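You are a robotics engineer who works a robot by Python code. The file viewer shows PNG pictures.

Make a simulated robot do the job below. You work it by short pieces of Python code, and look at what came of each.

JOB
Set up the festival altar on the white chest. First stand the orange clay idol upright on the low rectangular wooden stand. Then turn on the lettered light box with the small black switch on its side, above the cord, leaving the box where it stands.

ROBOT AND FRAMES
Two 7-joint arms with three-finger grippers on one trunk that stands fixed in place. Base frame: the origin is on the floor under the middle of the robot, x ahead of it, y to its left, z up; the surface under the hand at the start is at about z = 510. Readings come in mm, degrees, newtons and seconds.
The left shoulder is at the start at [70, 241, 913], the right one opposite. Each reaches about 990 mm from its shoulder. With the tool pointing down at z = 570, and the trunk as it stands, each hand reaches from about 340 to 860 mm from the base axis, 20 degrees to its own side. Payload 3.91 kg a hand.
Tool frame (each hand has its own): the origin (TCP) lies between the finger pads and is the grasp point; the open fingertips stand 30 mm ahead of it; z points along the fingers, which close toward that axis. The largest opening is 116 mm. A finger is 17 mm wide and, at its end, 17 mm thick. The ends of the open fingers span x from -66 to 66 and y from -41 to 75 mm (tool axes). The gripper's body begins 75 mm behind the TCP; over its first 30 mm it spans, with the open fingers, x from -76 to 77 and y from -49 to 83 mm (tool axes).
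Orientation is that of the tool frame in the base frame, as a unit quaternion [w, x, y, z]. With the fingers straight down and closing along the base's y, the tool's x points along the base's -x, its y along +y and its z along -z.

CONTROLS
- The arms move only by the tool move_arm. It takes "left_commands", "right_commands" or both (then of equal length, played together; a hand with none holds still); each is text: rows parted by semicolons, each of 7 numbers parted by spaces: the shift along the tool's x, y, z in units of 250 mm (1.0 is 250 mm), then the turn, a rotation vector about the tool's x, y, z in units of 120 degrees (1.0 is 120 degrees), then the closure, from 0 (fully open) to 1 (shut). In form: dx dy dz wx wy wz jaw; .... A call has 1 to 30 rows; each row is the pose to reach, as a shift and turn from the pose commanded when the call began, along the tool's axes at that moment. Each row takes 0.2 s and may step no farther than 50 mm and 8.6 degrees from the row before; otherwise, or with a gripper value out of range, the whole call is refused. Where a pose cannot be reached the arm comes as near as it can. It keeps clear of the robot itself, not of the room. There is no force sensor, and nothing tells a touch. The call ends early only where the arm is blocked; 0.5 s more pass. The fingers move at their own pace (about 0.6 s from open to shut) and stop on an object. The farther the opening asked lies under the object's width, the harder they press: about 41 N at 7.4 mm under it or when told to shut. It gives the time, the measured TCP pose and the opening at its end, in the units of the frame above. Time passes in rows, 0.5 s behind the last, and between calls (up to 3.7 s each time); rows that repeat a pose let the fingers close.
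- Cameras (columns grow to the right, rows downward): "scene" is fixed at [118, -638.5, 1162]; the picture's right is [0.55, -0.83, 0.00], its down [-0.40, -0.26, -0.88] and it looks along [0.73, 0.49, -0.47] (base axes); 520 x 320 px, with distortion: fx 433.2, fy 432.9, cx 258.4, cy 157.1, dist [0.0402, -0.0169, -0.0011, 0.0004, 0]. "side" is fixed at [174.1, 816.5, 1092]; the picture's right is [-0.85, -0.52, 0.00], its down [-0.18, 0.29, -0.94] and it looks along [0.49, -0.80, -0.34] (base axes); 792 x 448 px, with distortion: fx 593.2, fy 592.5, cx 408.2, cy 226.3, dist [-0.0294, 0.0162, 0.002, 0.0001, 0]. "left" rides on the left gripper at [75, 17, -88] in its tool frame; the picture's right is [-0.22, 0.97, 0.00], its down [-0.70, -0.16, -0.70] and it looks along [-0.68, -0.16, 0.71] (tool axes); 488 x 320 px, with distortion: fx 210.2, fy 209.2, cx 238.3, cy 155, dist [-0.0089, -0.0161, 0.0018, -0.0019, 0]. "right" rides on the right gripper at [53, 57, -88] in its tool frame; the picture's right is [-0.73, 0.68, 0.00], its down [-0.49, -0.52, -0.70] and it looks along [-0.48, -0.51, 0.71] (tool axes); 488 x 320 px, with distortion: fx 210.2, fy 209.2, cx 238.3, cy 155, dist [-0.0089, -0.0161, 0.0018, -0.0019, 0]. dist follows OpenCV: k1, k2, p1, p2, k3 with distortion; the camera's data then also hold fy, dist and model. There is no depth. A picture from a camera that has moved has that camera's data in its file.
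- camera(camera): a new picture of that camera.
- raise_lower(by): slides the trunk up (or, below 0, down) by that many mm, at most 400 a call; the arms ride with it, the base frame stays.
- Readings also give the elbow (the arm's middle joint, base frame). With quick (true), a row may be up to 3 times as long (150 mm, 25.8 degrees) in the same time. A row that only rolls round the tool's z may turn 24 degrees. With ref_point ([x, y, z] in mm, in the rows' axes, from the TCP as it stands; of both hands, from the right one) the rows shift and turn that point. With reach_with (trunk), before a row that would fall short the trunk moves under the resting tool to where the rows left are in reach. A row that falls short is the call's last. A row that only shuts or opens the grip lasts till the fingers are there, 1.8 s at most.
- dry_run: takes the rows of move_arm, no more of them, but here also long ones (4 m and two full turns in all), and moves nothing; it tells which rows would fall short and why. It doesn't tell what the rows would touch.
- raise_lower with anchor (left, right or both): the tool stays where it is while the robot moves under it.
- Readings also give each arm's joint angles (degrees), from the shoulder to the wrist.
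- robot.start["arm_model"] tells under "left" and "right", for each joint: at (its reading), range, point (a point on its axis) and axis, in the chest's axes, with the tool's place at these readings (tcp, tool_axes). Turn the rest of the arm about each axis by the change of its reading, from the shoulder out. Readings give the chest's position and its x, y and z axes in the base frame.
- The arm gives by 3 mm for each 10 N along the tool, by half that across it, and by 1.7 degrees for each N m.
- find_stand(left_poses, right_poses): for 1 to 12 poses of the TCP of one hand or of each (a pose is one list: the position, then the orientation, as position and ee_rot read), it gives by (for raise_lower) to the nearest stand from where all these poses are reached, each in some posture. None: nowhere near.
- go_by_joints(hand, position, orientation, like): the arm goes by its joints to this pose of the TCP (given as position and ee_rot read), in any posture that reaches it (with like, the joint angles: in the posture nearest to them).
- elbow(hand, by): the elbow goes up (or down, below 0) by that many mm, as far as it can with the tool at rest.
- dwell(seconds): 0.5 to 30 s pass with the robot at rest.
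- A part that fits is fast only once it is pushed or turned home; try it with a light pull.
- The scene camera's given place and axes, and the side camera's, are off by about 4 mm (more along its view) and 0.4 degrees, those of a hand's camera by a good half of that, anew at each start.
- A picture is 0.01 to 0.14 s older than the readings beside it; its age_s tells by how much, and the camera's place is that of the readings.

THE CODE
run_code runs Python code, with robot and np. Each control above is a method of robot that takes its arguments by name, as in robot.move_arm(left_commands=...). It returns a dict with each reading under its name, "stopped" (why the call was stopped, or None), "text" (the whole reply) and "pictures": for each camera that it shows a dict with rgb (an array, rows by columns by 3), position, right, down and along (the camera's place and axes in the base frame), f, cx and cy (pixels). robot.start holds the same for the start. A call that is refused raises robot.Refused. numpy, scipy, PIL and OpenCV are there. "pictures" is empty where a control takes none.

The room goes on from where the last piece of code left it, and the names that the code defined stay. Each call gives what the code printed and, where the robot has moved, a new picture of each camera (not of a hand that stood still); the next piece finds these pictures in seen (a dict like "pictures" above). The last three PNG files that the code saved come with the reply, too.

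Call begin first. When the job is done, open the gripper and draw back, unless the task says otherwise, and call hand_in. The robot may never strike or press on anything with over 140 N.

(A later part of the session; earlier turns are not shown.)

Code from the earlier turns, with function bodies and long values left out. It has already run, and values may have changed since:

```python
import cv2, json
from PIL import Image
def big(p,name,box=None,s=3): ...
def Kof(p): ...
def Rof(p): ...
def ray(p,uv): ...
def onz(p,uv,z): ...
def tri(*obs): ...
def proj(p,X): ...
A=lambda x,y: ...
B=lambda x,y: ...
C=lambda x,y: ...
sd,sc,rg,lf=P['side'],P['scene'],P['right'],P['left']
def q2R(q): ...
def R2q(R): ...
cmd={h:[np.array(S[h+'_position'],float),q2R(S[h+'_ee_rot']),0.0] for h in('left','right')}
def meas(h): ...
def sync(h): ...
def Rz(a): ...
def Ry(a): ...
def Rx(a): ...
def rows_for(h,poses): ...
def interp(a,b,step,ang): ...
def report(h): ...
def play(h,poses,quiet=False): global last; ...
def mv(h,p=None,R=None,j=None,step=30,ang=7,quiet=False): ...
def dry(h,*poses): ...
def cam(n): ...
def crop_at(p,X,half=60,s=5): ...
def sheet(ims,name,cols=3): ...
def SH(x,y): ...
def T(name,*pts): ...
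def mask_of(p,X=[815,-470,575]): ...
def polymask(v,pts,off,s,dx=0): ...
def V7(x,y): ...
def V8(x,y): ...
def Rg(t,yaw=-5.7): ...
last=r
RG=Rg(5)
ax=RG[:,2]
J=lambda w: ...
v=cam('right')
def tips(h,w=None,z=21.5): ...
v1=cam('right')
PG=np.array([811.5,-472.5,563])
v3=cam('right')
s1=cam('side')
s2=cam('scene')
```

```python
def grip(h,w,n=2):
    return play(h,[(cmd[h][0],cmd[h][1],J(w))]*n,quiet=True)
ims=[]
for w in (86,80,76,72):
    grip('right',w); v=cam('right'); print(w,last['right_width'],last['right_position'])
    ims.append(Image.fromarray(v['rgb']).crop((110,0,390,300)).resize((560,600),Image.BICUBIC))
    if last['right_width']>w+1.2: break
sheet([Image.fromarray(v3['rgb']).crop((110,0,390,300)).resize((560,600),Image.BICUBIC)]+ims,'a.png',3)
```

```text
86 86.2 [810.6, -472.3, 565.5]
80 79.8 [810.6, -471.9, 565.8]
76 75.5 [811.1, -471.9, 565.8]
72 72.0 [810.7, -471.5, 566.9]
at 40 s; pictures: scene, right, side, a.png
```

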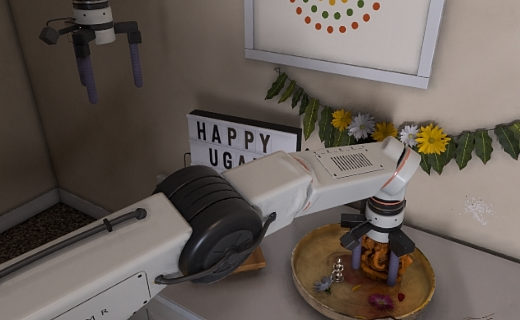

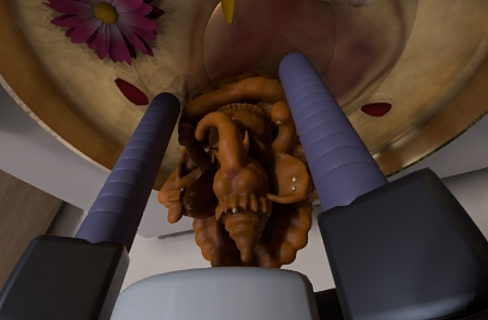

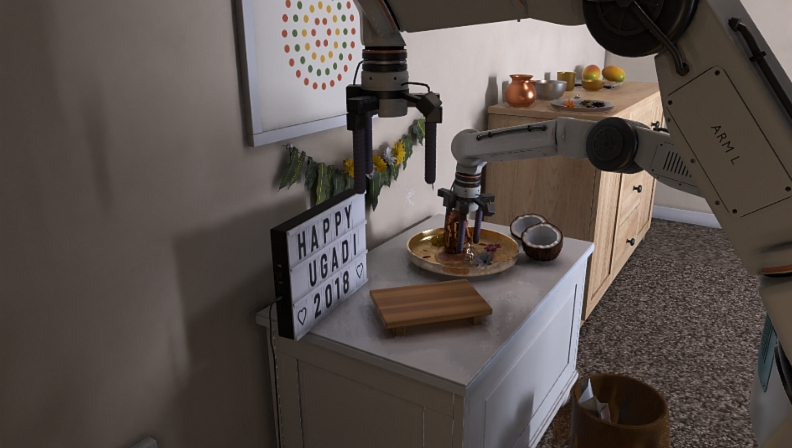

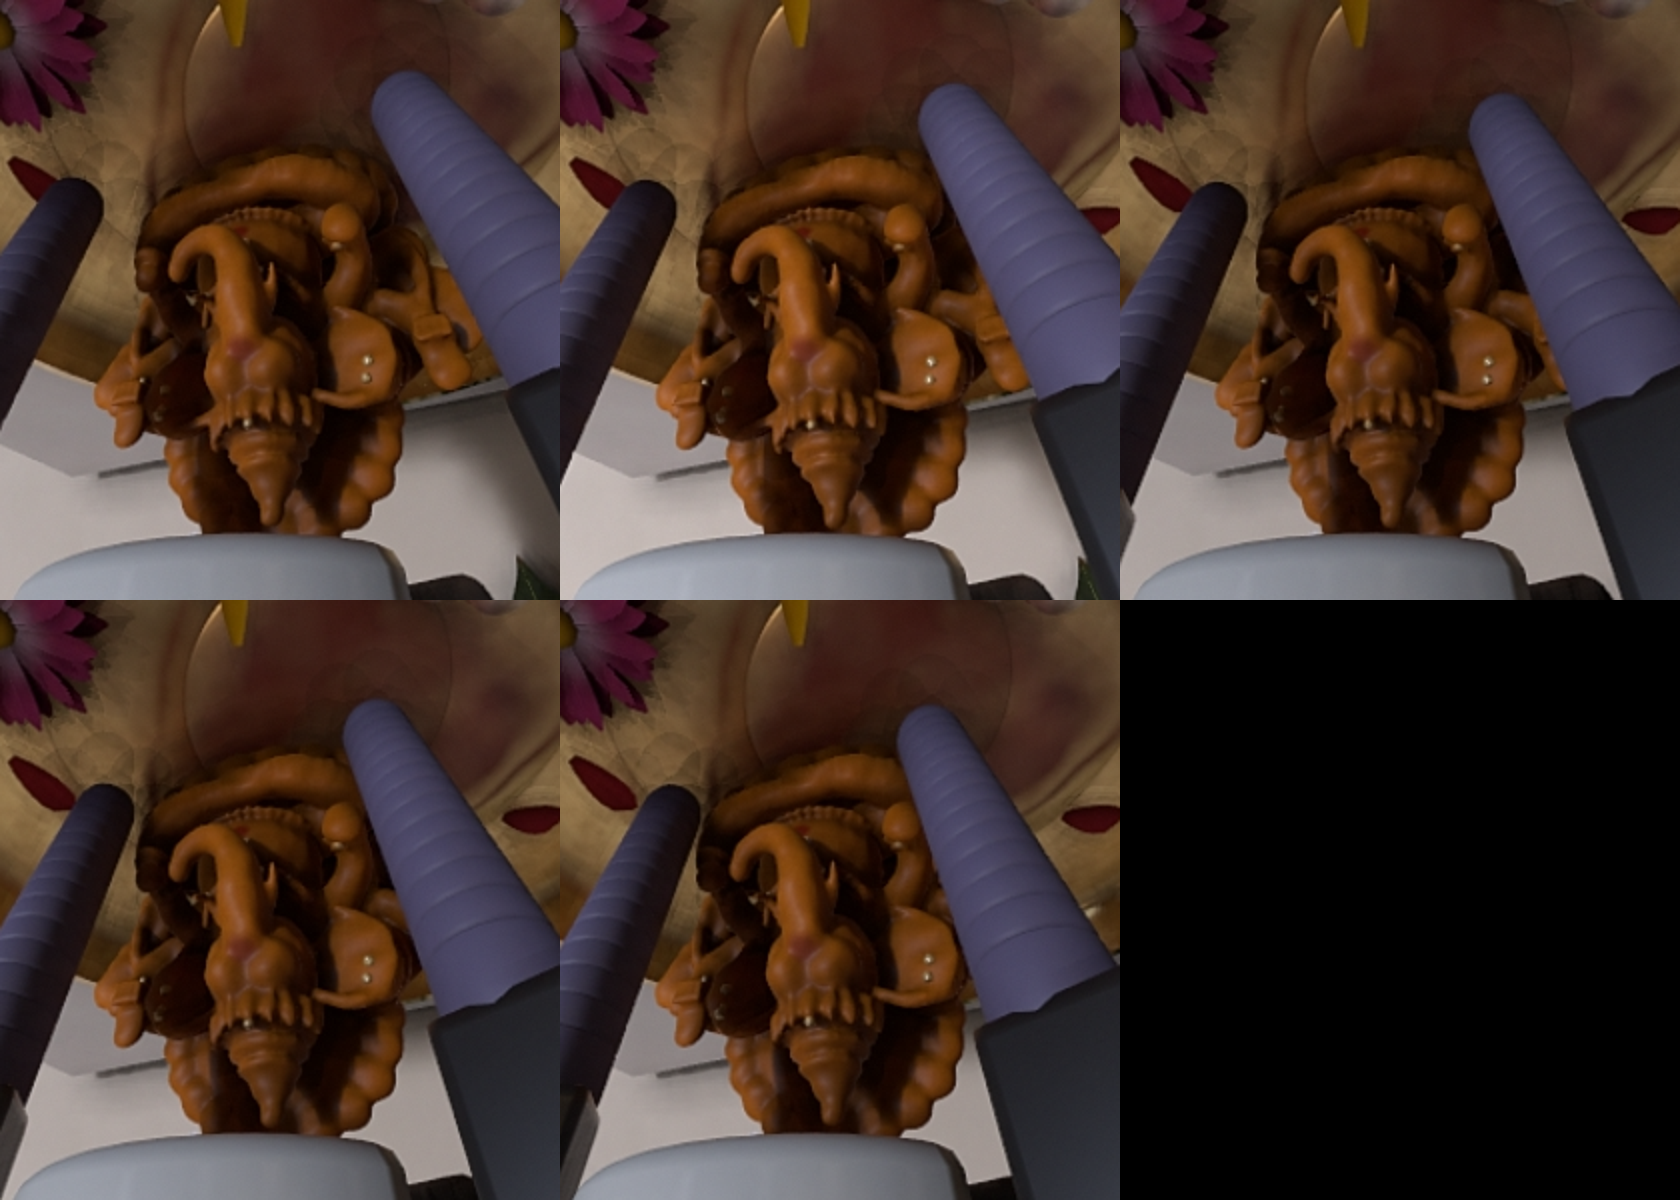

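```python
ims=[Image.fromarray(v['rgb']).crop((110,0,390,300)).resize((560,600),Image.BICUBIC)]
for w in (68.5,65,61.5,58):
    grip('right',w); v=cam('right'); print(w,last['right_width'],last['right_position'])
    ims.append(Image.fromarray(v['rgb']).crop((110,0,390,300)).resize((560,600),Image.BICUBIC))
    if last['right_width']>w+1.5: break
sheet(ims,'a.png',3)
```

```text
68.5 68.8 [812.2, -472.0, 565.1]
65 67.6 [811.1, -471.7, 565.0]
at 41 s; pictures: scene, right, side, a.png
```

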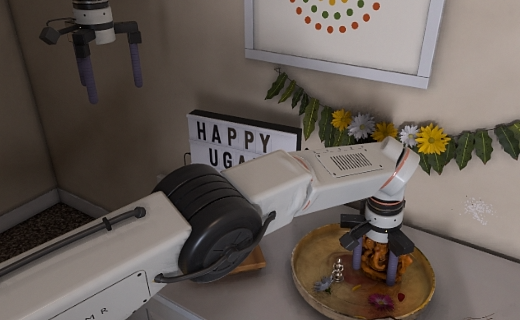

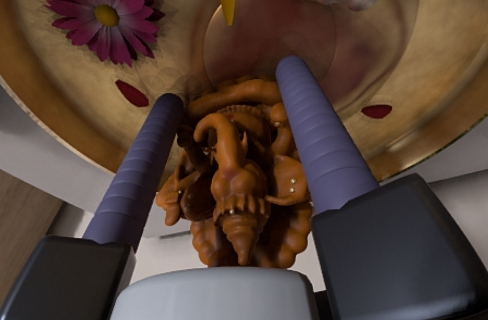

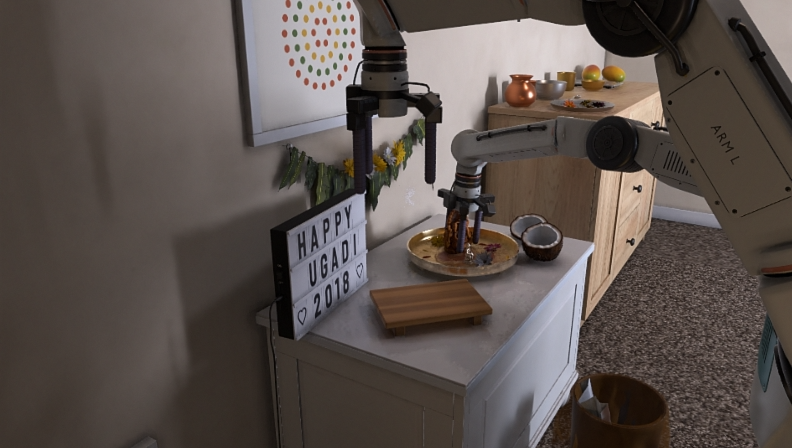

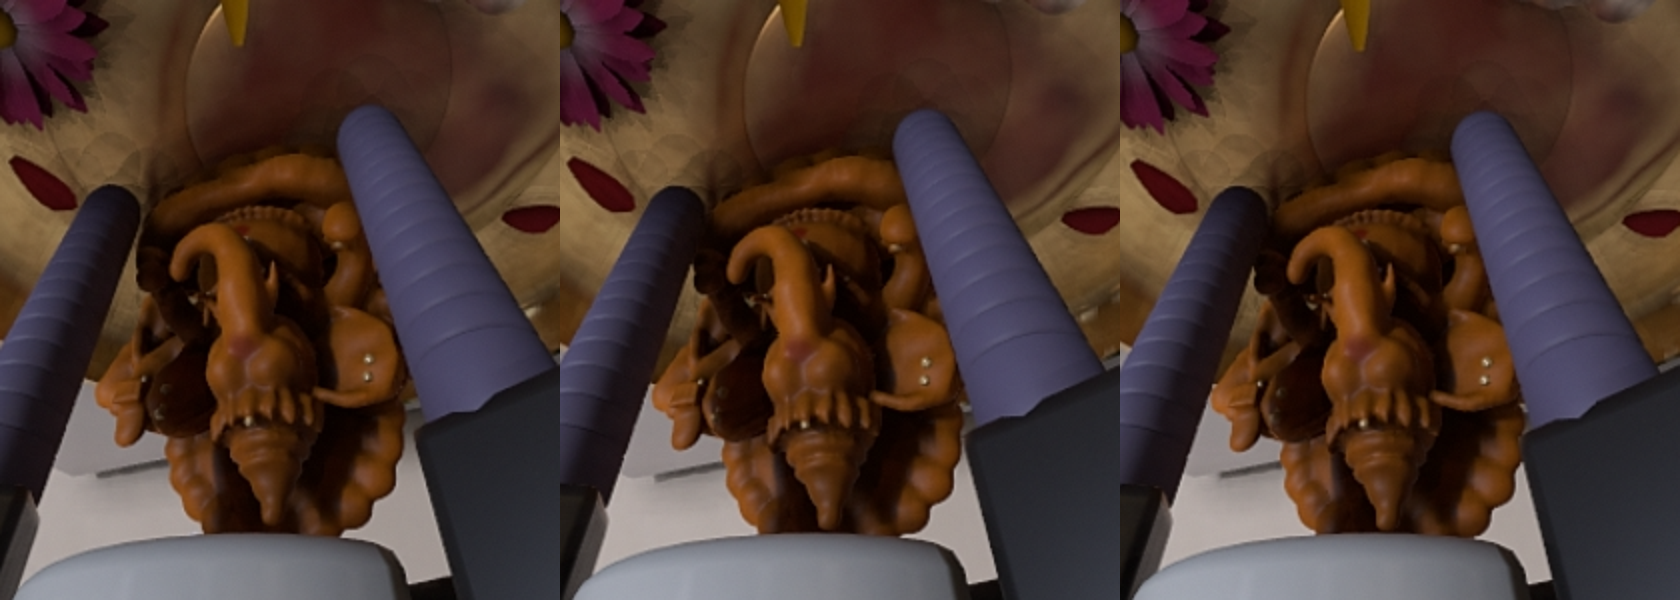

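```python
vg=v; pg_meas=meas('right')
mv('right',PG+[0,0,15],step=4)
v=cam('right')
cr=lambda v:Image.fromarray(v['rgb']).crop((110,0,390,300)).resize((700,750),Image.BICUBIC)
sheet([cr(vg),cr(v)],'a.png'); big(cam('side'),'b.png',(400,160,530,290),7)
```

```text
right t 42.4 pos [ 811.5 -470.7  580.2] err [0.  1.8 2.2] angerr 0.3 w 67.6 J [104.5, 20.0, 7.9, 27.6, 12.1, -84.8, -14.2] elb [416.4, -363.8, 869.1] chest [3.5, -1.5, 812.4] stopped None
at 42 s; pictures: scene, right, side, a.png, b.png
```

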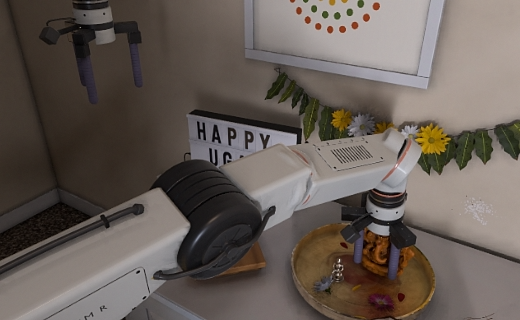

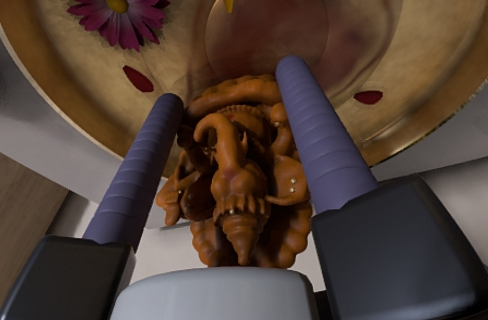

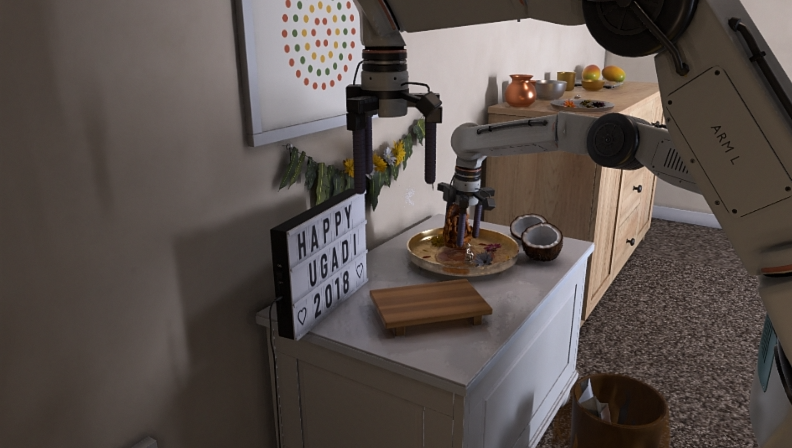

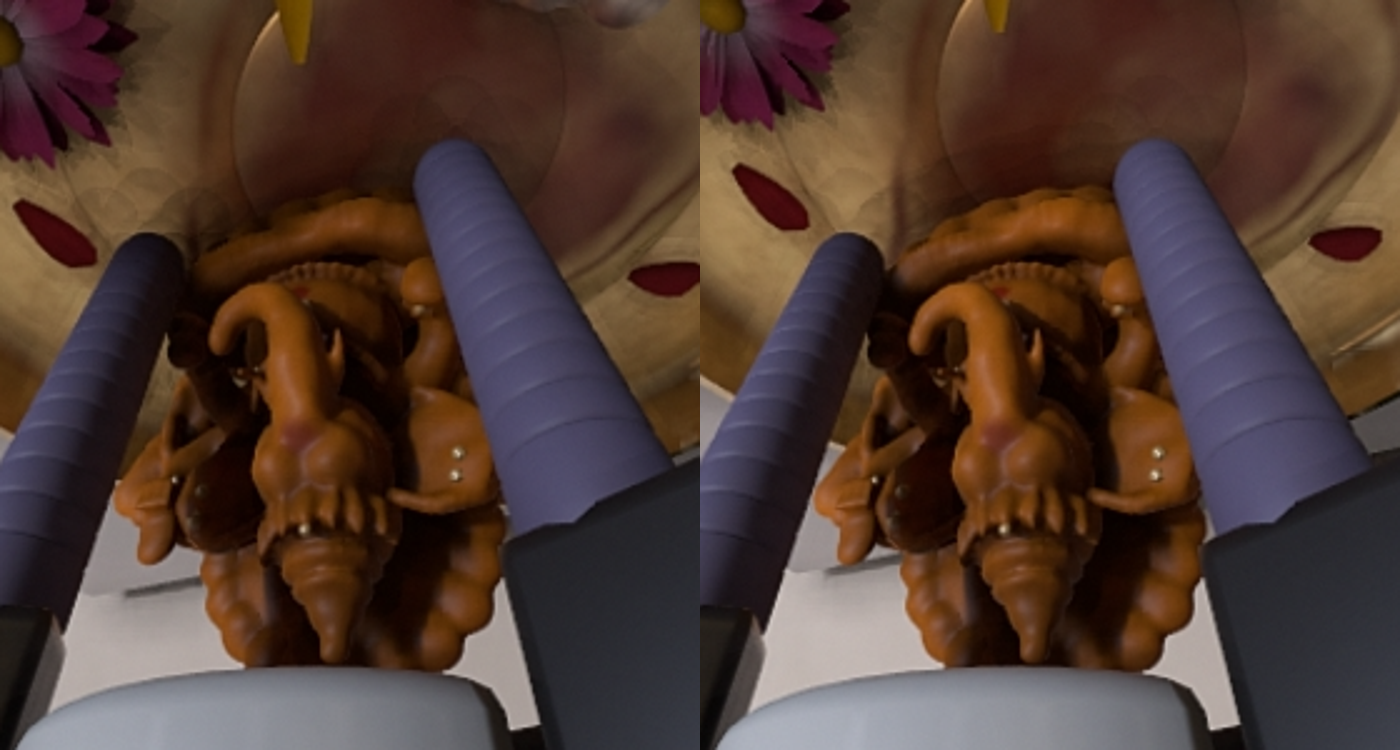

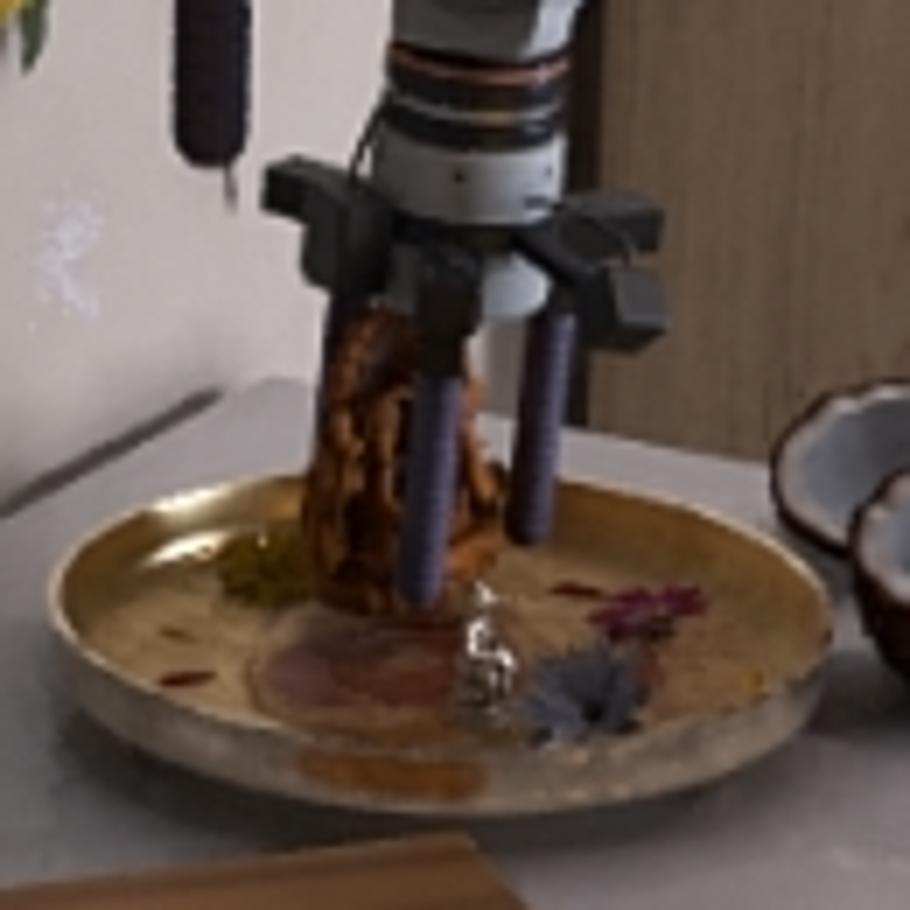

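```python
mv('right',[802,-471,665],step=12)
v=cam('right'); vA=v
mv('right',[760,-320,665],step=18)
vB=cam('right')
mv('right',[705,-141,655],step=18)
vC=cam('right')
big(vB,'a.png',None,3); big(vC,'b.png',None,3)
```

```text
right t 44.4 pos [ 802.1 -471.3  667.5] err [ 0.1 -0.3  2.5] angerr 0.3 w 67.6 J [114.4, 20.5, 6.9, 33.0, 12.2, -90.1, -11.2] elb [398.4, -369.8, 924.7] chest [3.4, -1.5, 812.4] stopped None
right t 47.3 pos [ 759.5 -319.6  666.9] err [-0.5  0.4  1.9] angerr 0.3 w 67.6 J [130.8, 10.8, 4.7, 65.6, 7.1, -71.1, -4.2] elb [369.4, -308.9, 1027.5] chest [3.3, -1.1, 812.5] stopped None
right t 50.0 pos [ 703.9 -139.1  658. ] err [-1.1  1.9  3. ] angerr 0.3 w 67.6 J [138.0, -3.8, 10.5, 80.2, 9.3, -62.1, 7.0] elb [341.5, -210.6, 1065.2] chest [3.5, -0.3, 812.2] stopped None
at 50 s; pictures: scene, right, side, a.png, b.png
```

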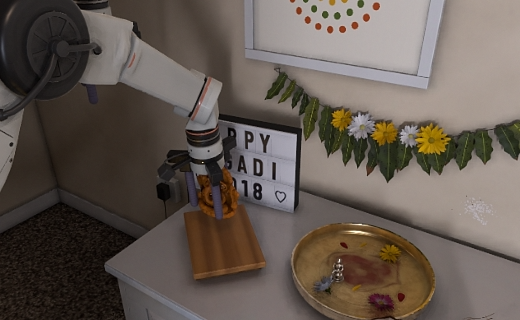

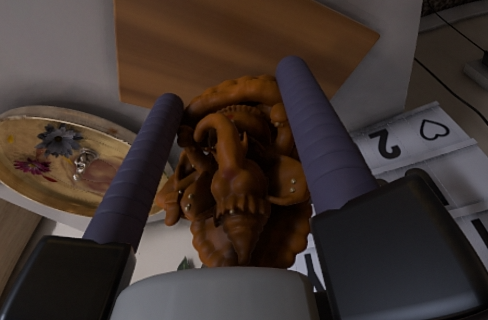

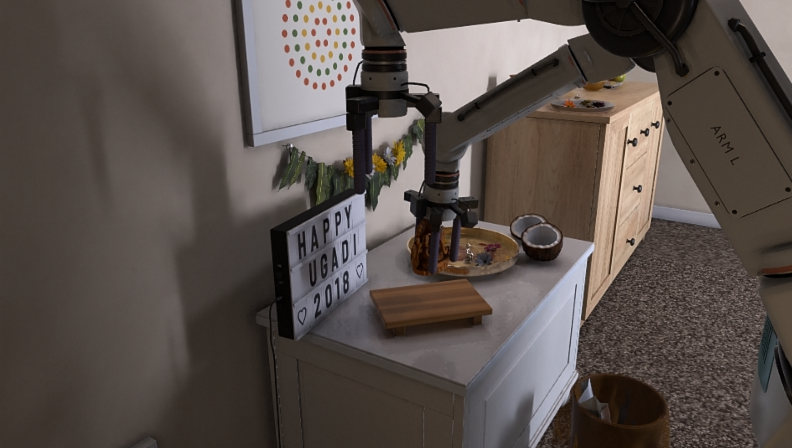

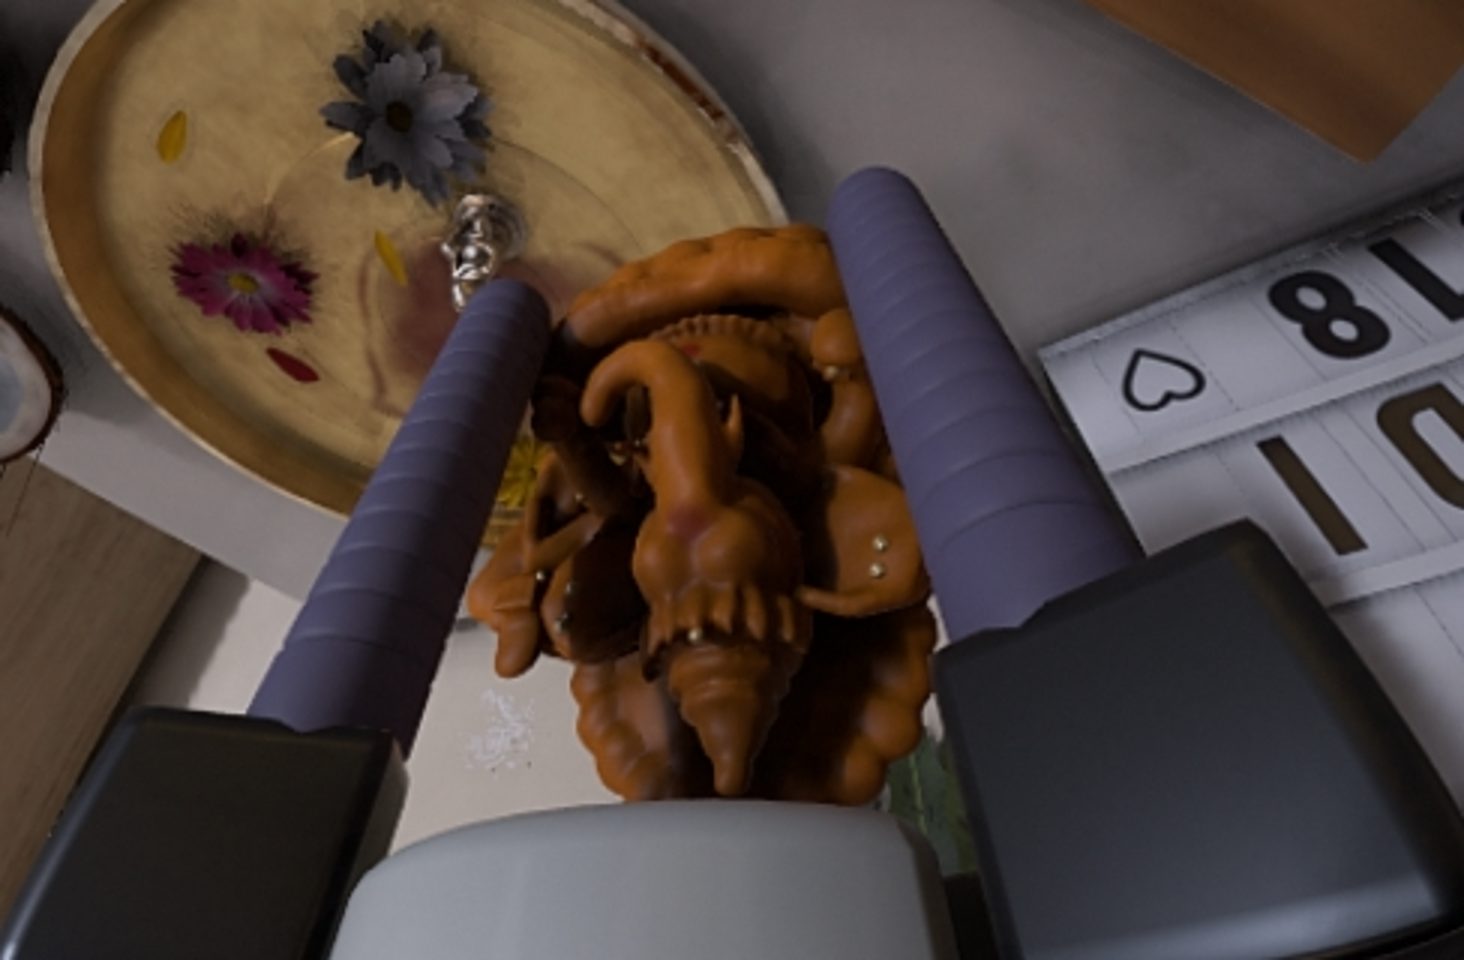

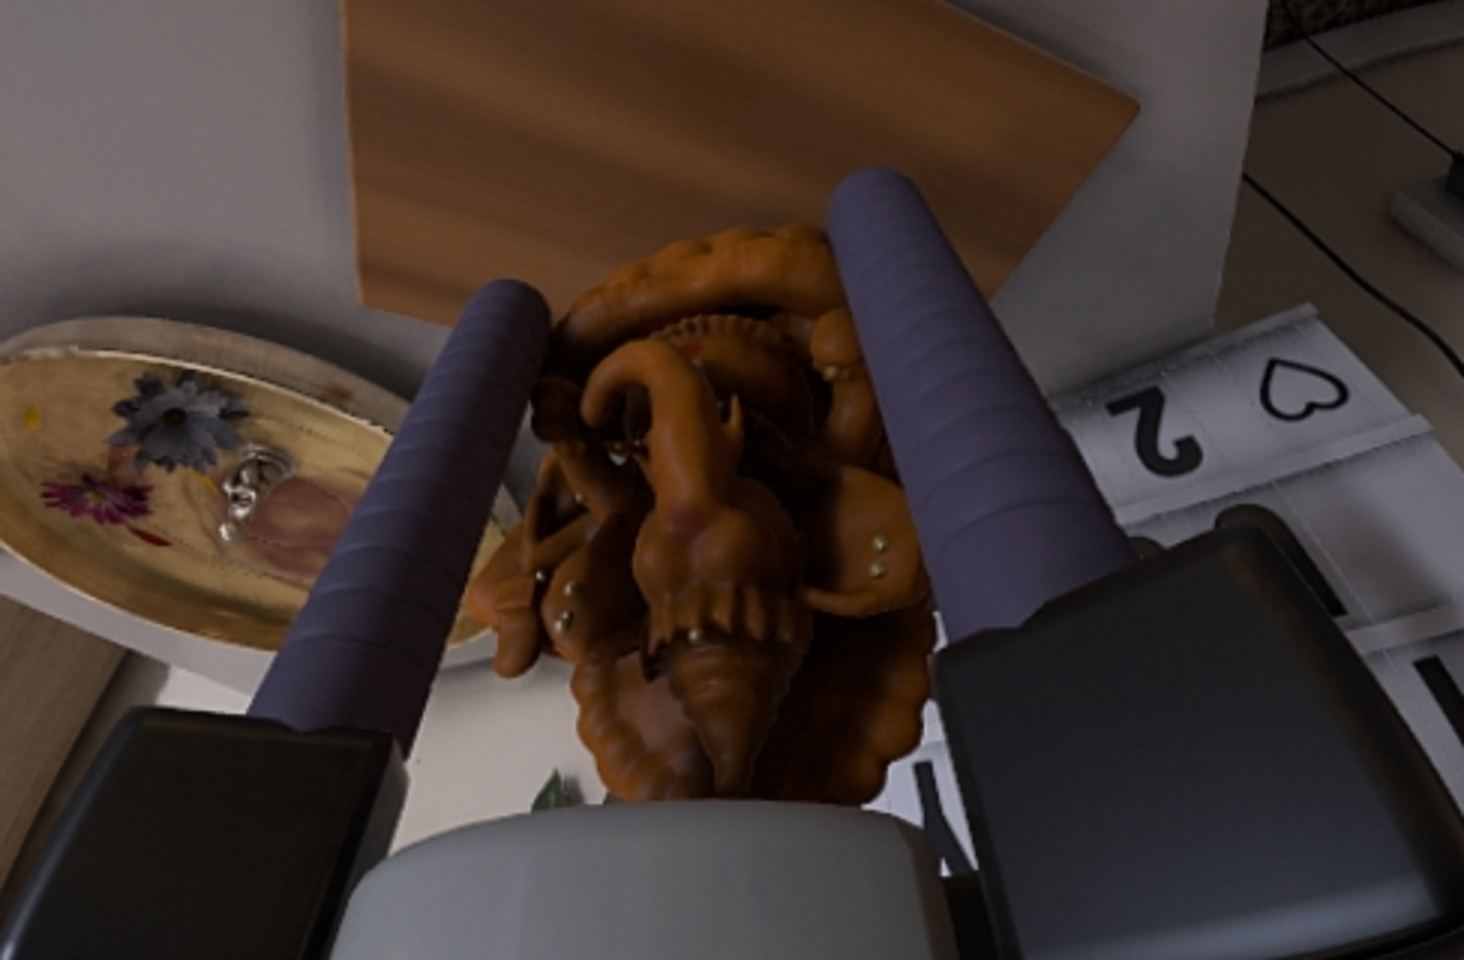

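```python
h3=lambda x,y:(x/3-.5+.17,y/3-.5+.17)
print(tri((vC,h3(1141,106)),(sd,A(585,655)),(sc,B(177,492))))
print(tri((vC,h3(361,305)),(sd,A(904,476)),(sc,B(501,686))))
print(tri((vB,h3(1368,163)),(sd,A(521,523)),(sc,B(414,459))))
print(tri((vC,h3(1141,106)),(lf,(196,68))), tri((vB,h3(1368,163)),(lf,(174,121))))
mv('right',[705,-141,606],step=10)
v=cam('right'); s1=cam('side'); s2=cam('scene')
big(s1,'a.png',(360,200,500,340),7); big(s2,'b.png',(160,160,290,290),7)
```

```text
(array([736.6, -12.2, 542.6]), array([1.4, 3.1, 2.2]))
(array([ 697.9, -269.8,  544.8]), array([1.9, 4.3, 2.5]))
(array([ 844.4, -113.3,  542.6]), array([2. , 2.5, 3. ]))
(array([735.1, -13.2, 544. ]), array([2., 2.])) (array([ 846.1, -113.9,  540.8]), array([0.4, 0.4]))
right t 52.1 pos [ 704.1 -140.3  607.6] err [-0.9  0.7  1.6] angerr 0.3 w 67.6 J [133.9, -4.2, 9.7, 81.4, 7.2, -55.4, 5.0] elb [358.2, -208.6, 1043.8] chest [3.5, -0.3, 812.2] stopped None
at 52 s; pictures: scene, right, side, a.png, b.png
```

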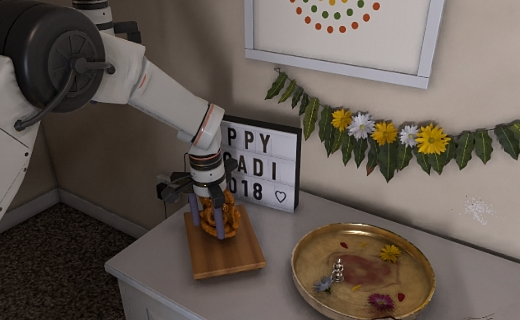

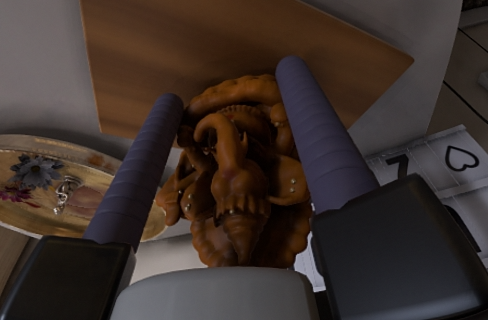

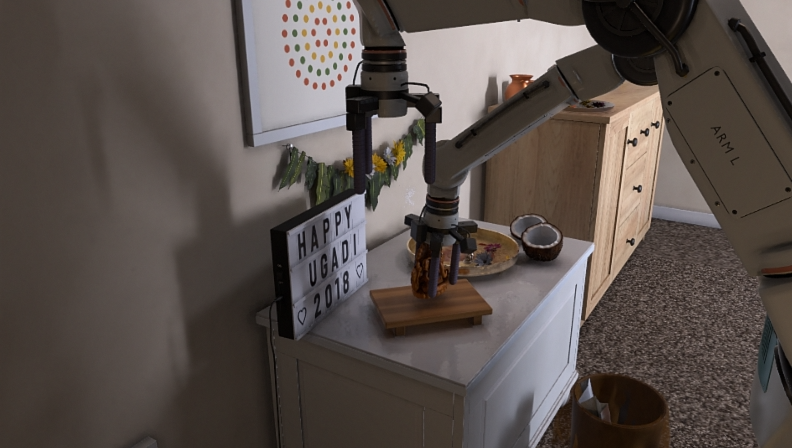

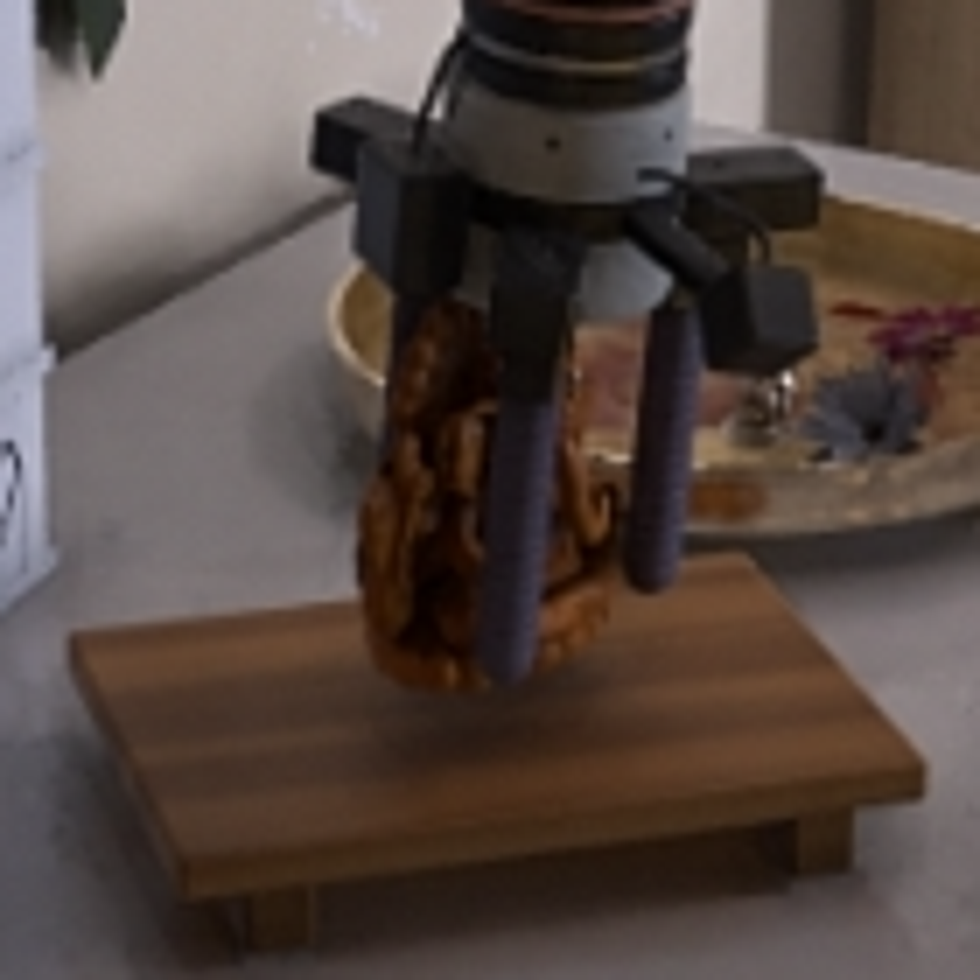

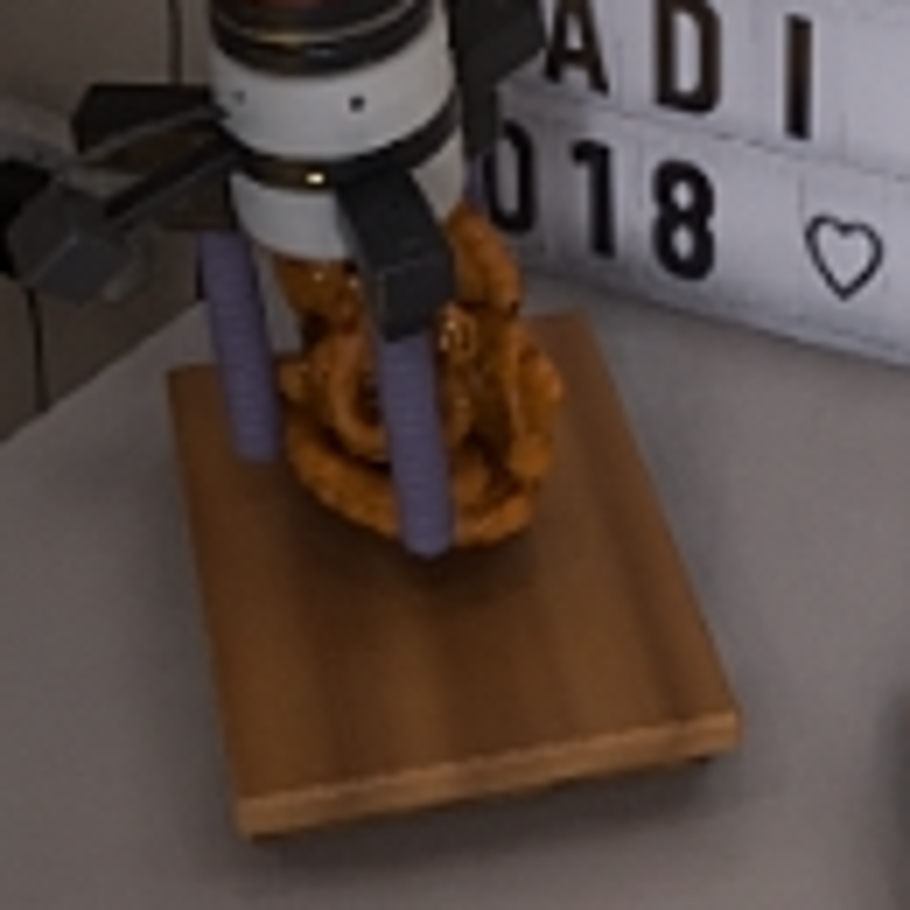

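```python
def gray(p): return cv2.cvtColor(p['rgb'],cv2.COLOR_RGB2GRAY)
def lk(p0,p1,pts,win=21):
    a=np.array(pts,np.float32).reshape(-1,1,2)
    b,st,er=cv2.calcOpticalFlowPyrLK(gray(p0),gray(p1),a,None,winSize=(win,win),maxLevel=2,criteria=(3,50,0.001))
    return b.reshape(-1,2)
pts=[(410,60),(102,130),(460,158),(65,190),(240,212),(290,188)]
v0=v; prev=np.array(pts,float); z=606
with np.printoptions(precision=2):
  for z in (602,600,598,596,594,592):
    mv('right',[705,-141,z],step=2,quiet=True)
    v=cam('right'); b=lk(v0,v,pts); print(z,last['right_position'],last['right_width'],(b-prev).ravel()); prev=b
big(cam('side'),'a.png',(360,200,500,340),7)
```

```text
602 [704.2, -141.0, 603.3] 67.6 [ 2.51  2.38 -2.75  2.1   1.9   2.59 -1.85  2.69 -0.02 -0.01  0.06 -0.05]
600 [704.2, -139.3, 600.2] 67.6 [ 1.63  1.38 -1.47  1.18  1.24  1.57 -1.15  1.43 -0.01  0.01 -0.03  0.  ]
598 [702.9, -140.5, 600.0] 67.6 [ 1.5   1.63 -0.08  1.01  1.06  1.39 -0.05  1.07  0.    0.01  0.01 -0.01]
596 [702.9, -139.6, 598.3] 67.6 [ 1.06  1.59 -0.49  0.92  0.65  1.23 -0.3   1.21 -0.02 -0.01  0.04 -0.01]
594 [704.2, -140.0, 596.2] 67.6 [ 1.98  0.11 -1.13  1.53  1.77  0.87 -1.19  1.07  0.04  0.02 -0.05  0.12]
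592 [704.9, -140.2, 594.1] 67.6 [ 1.67 -0.06 -1.51  0.06  1.2   0.64 -1.1   0.69 -0.   -0.02 -0.01 -0.1 ]
at 56 s; pictures: scene, right, side, a.png
```

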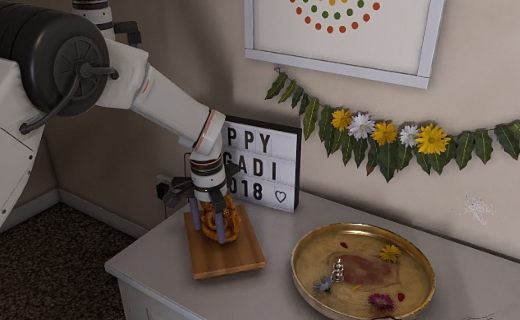

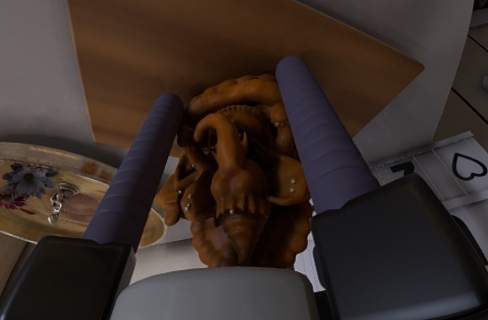

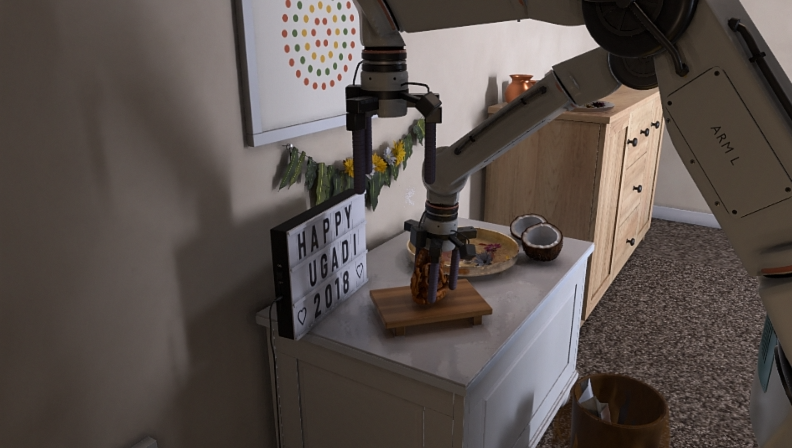

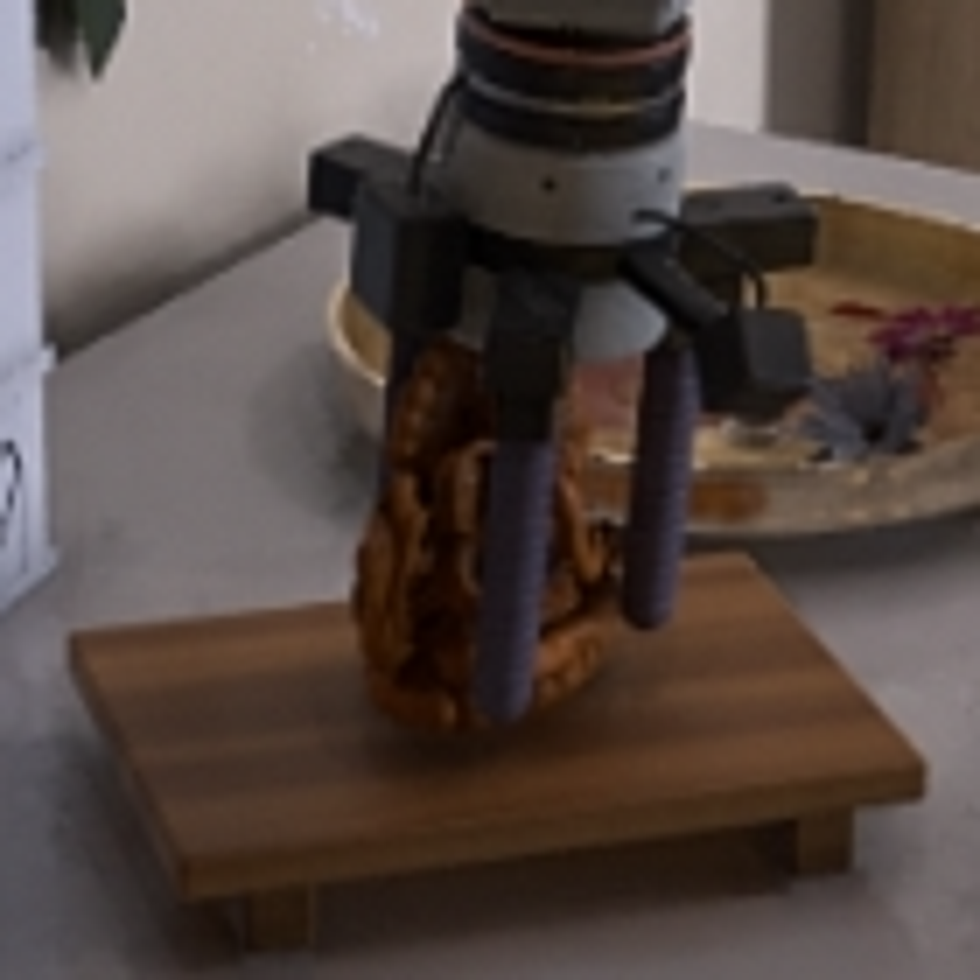

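```python
with np.printoptions(precision=2):
  for z in (590,588,586,584):
    mv('right',[705,-141,z],step=2,quiet=True)
    v=cam('right'); b=lk(v0,v,pts); d=b-prev; spread=d[0,0]-d[1,0]
    print(z,last['right_position'],last['right_ee_rot'],last['right_width'],d.ravel(),'spread %.2f'%spread); prev=b
    if spread<0.7 or np.abs(d[4:]).max()>0.4: break
big(cam('side'),'a.png',(360,200,500,340),7)
```

```text
590 [704.1, -141.2, 591.3] [0.043, -0.208, 0.977, -0.014] 67.6 [ 2.68  2.21 -0.82  1.41  1.75  1.95 -0.48  1.8  -0.02  0.01  0.04  0.09] spread 3.49
588 [705.4, -140.2, 590.4] [0.043, -0.208, 0.977, -0.014] 67.6 [ 0.55  1.33 -1.64  2.    0.65  1.38 -1.45  1.45  0.04 -0.02 -0.07 -0.07] spread 2.19
586 [704.9, -140.6, 587.7] [0.043, -0.208, 0.977, -0.014] 67.6 [ 1.8   1.28 -1.79  1.08  1.32  1.5  -1.17  1.29 -0.01  0.01  0.01 -0.01] spread 3.59
584 [705.2, -139.0, 586.6] [0.043, -0.208, 0.977, -0.014] 67.6 [ 0.91  1.54 -1.28 -0.58  0.29  1.07 -0.25  1.04 -0.08 -0.01  0.13  0.03] spread 2.19
at 58 s; pictures: scene, right, side, a.png
```

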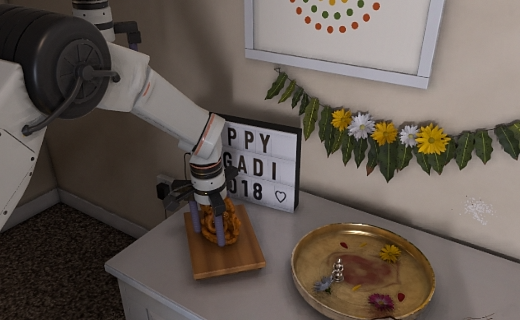

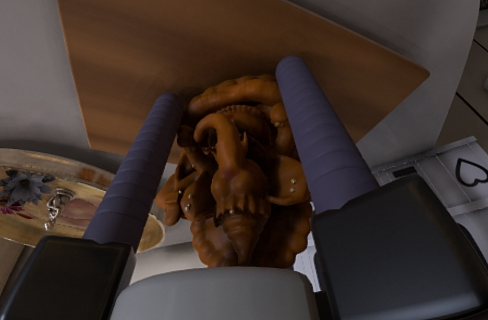

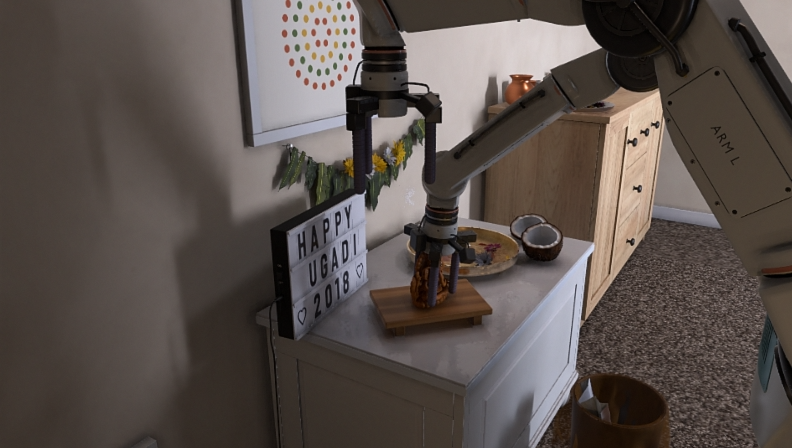

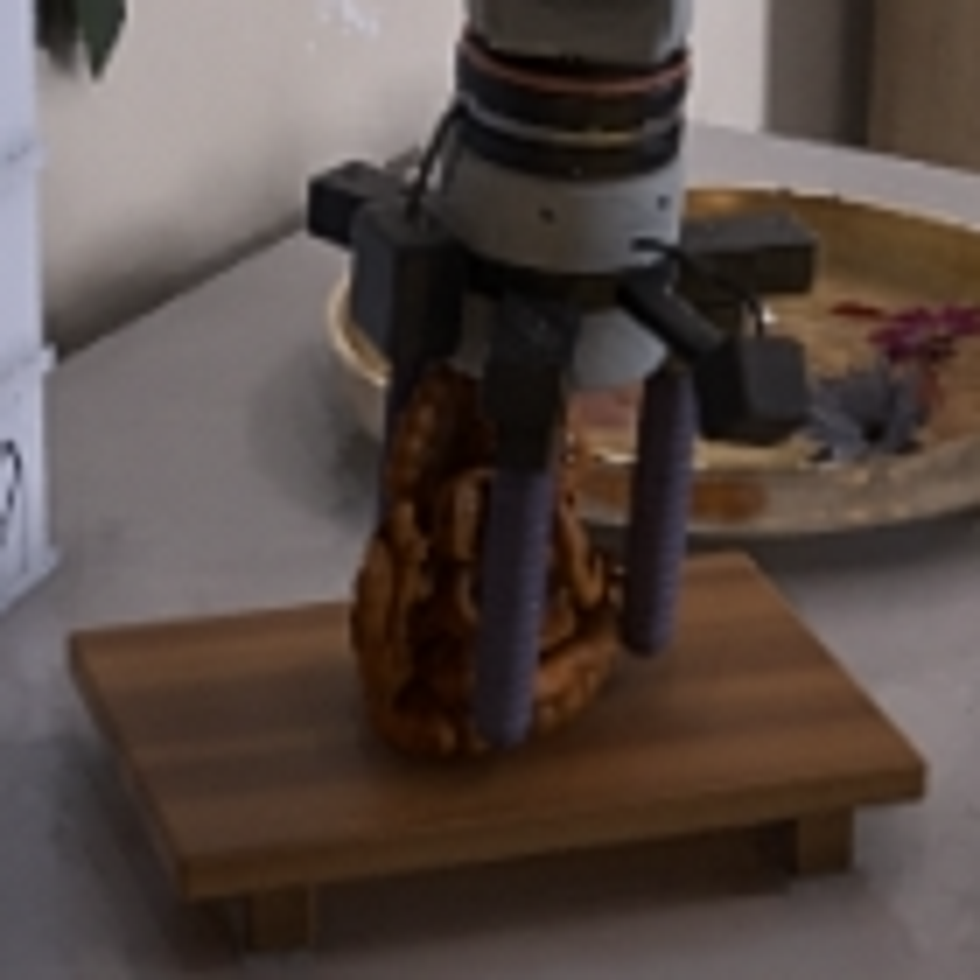

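```python
with np.printoptions(precision=2):
  for z in (582,580,578):
    vp=v
    mv('right',[705,-141,z],step=2,quiet=True)
    v=cam('right'); b=lk(vp,v,prev); d=b-prev; spread=d[0,0]-d[1,0]
    print(z,last['right_position'],last['right_ee_rot'],last['right_width'],d.ravel(),'spread %.2f'%spread); prev=b
    if spread<1.0 or np.abs(d[4:]).max()>0.4: break
big(cam('side'),'a.png',(360,200,500,340),7)
```

```text
582 [705.2, -139.1, 586.6] [0.043, -0.208, 0.977, -0.013] 67.6 [-0.05 -0.18 -0.09  0.16  0.07 -0.19 -0.13  0.42 -0.    0.01  0.02 -0.01] spread 0.05
at 59 s; pictures: scene, side, a.png
```

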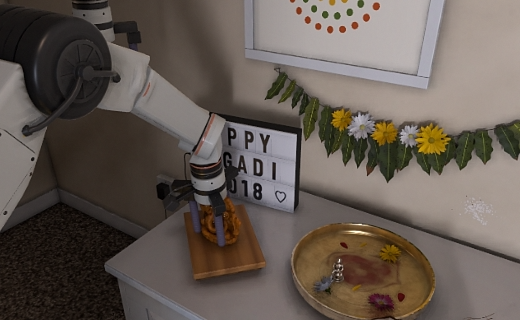

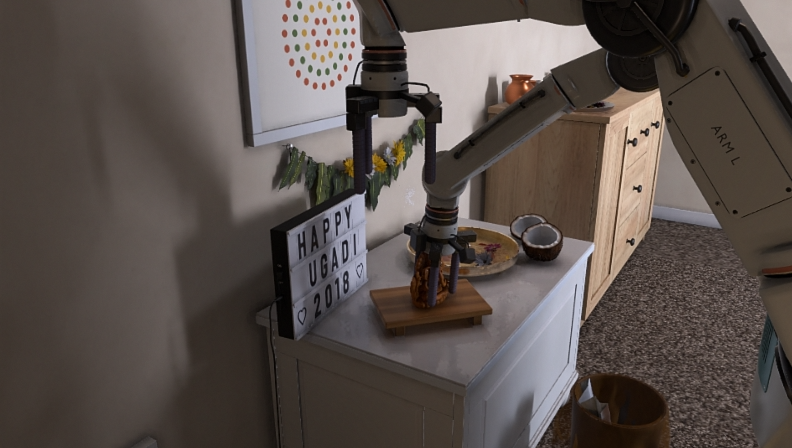

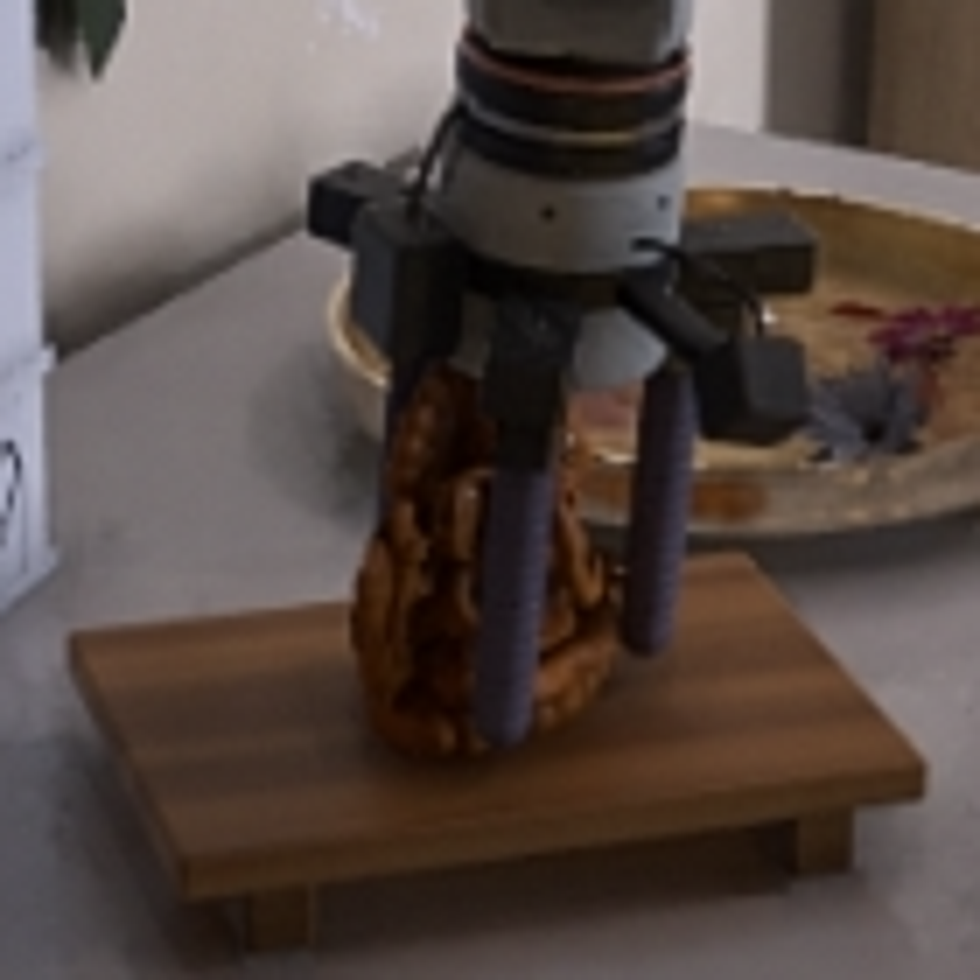

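```python
mv('right',[705,-141,583.5],step=2,quiet=True)
ims=[cr(v)]
for w in (72,80,94):
    grip('right',w); print(last['right_position'],last['right_width'])
ims.append(cr(cam('right')))
p0=cmd['right'][0].copy()
mv('right',p0-ax*50,step=8)
ims.append(cr(cam('right')))
mv('right',p0-ax*140,step=15)
sheet(ims,'a.png')
big(cam('side'),'b.png',(360,200,500,340),7)
```

```text
[704.9, -140.7, 585.5] 72.3
[704.4, -140.4, 585.5] 80.3
[705.1, -140.4, 585.3] 93.5
right t 63.5 pos [ 700.6 -140.5  635.7] err [-0.1  0.1  2.4] angerr 0.2 w 93.5 J [136.6, -3.6, 10.2, 81.5, 8.4, -58.8, 5.8] elb [346.4, -210.0, 1060.1] chest [3.3, -0.2, 812.2] stopped None
right t 65.6 pos [ 691.5 -139.3  724.9] err [-1.4  0.5  1.9] angerr 0.2 w 93.5 J [143.9, -2.6, 11.5, 80.1, 12.1, -69.5, 9.1] elb [312.1, -214.9, 1093.2] chest [3.2, -0.2, 812.2] stopped None
at 66 s; pictures: scene, right, side, b.png
```

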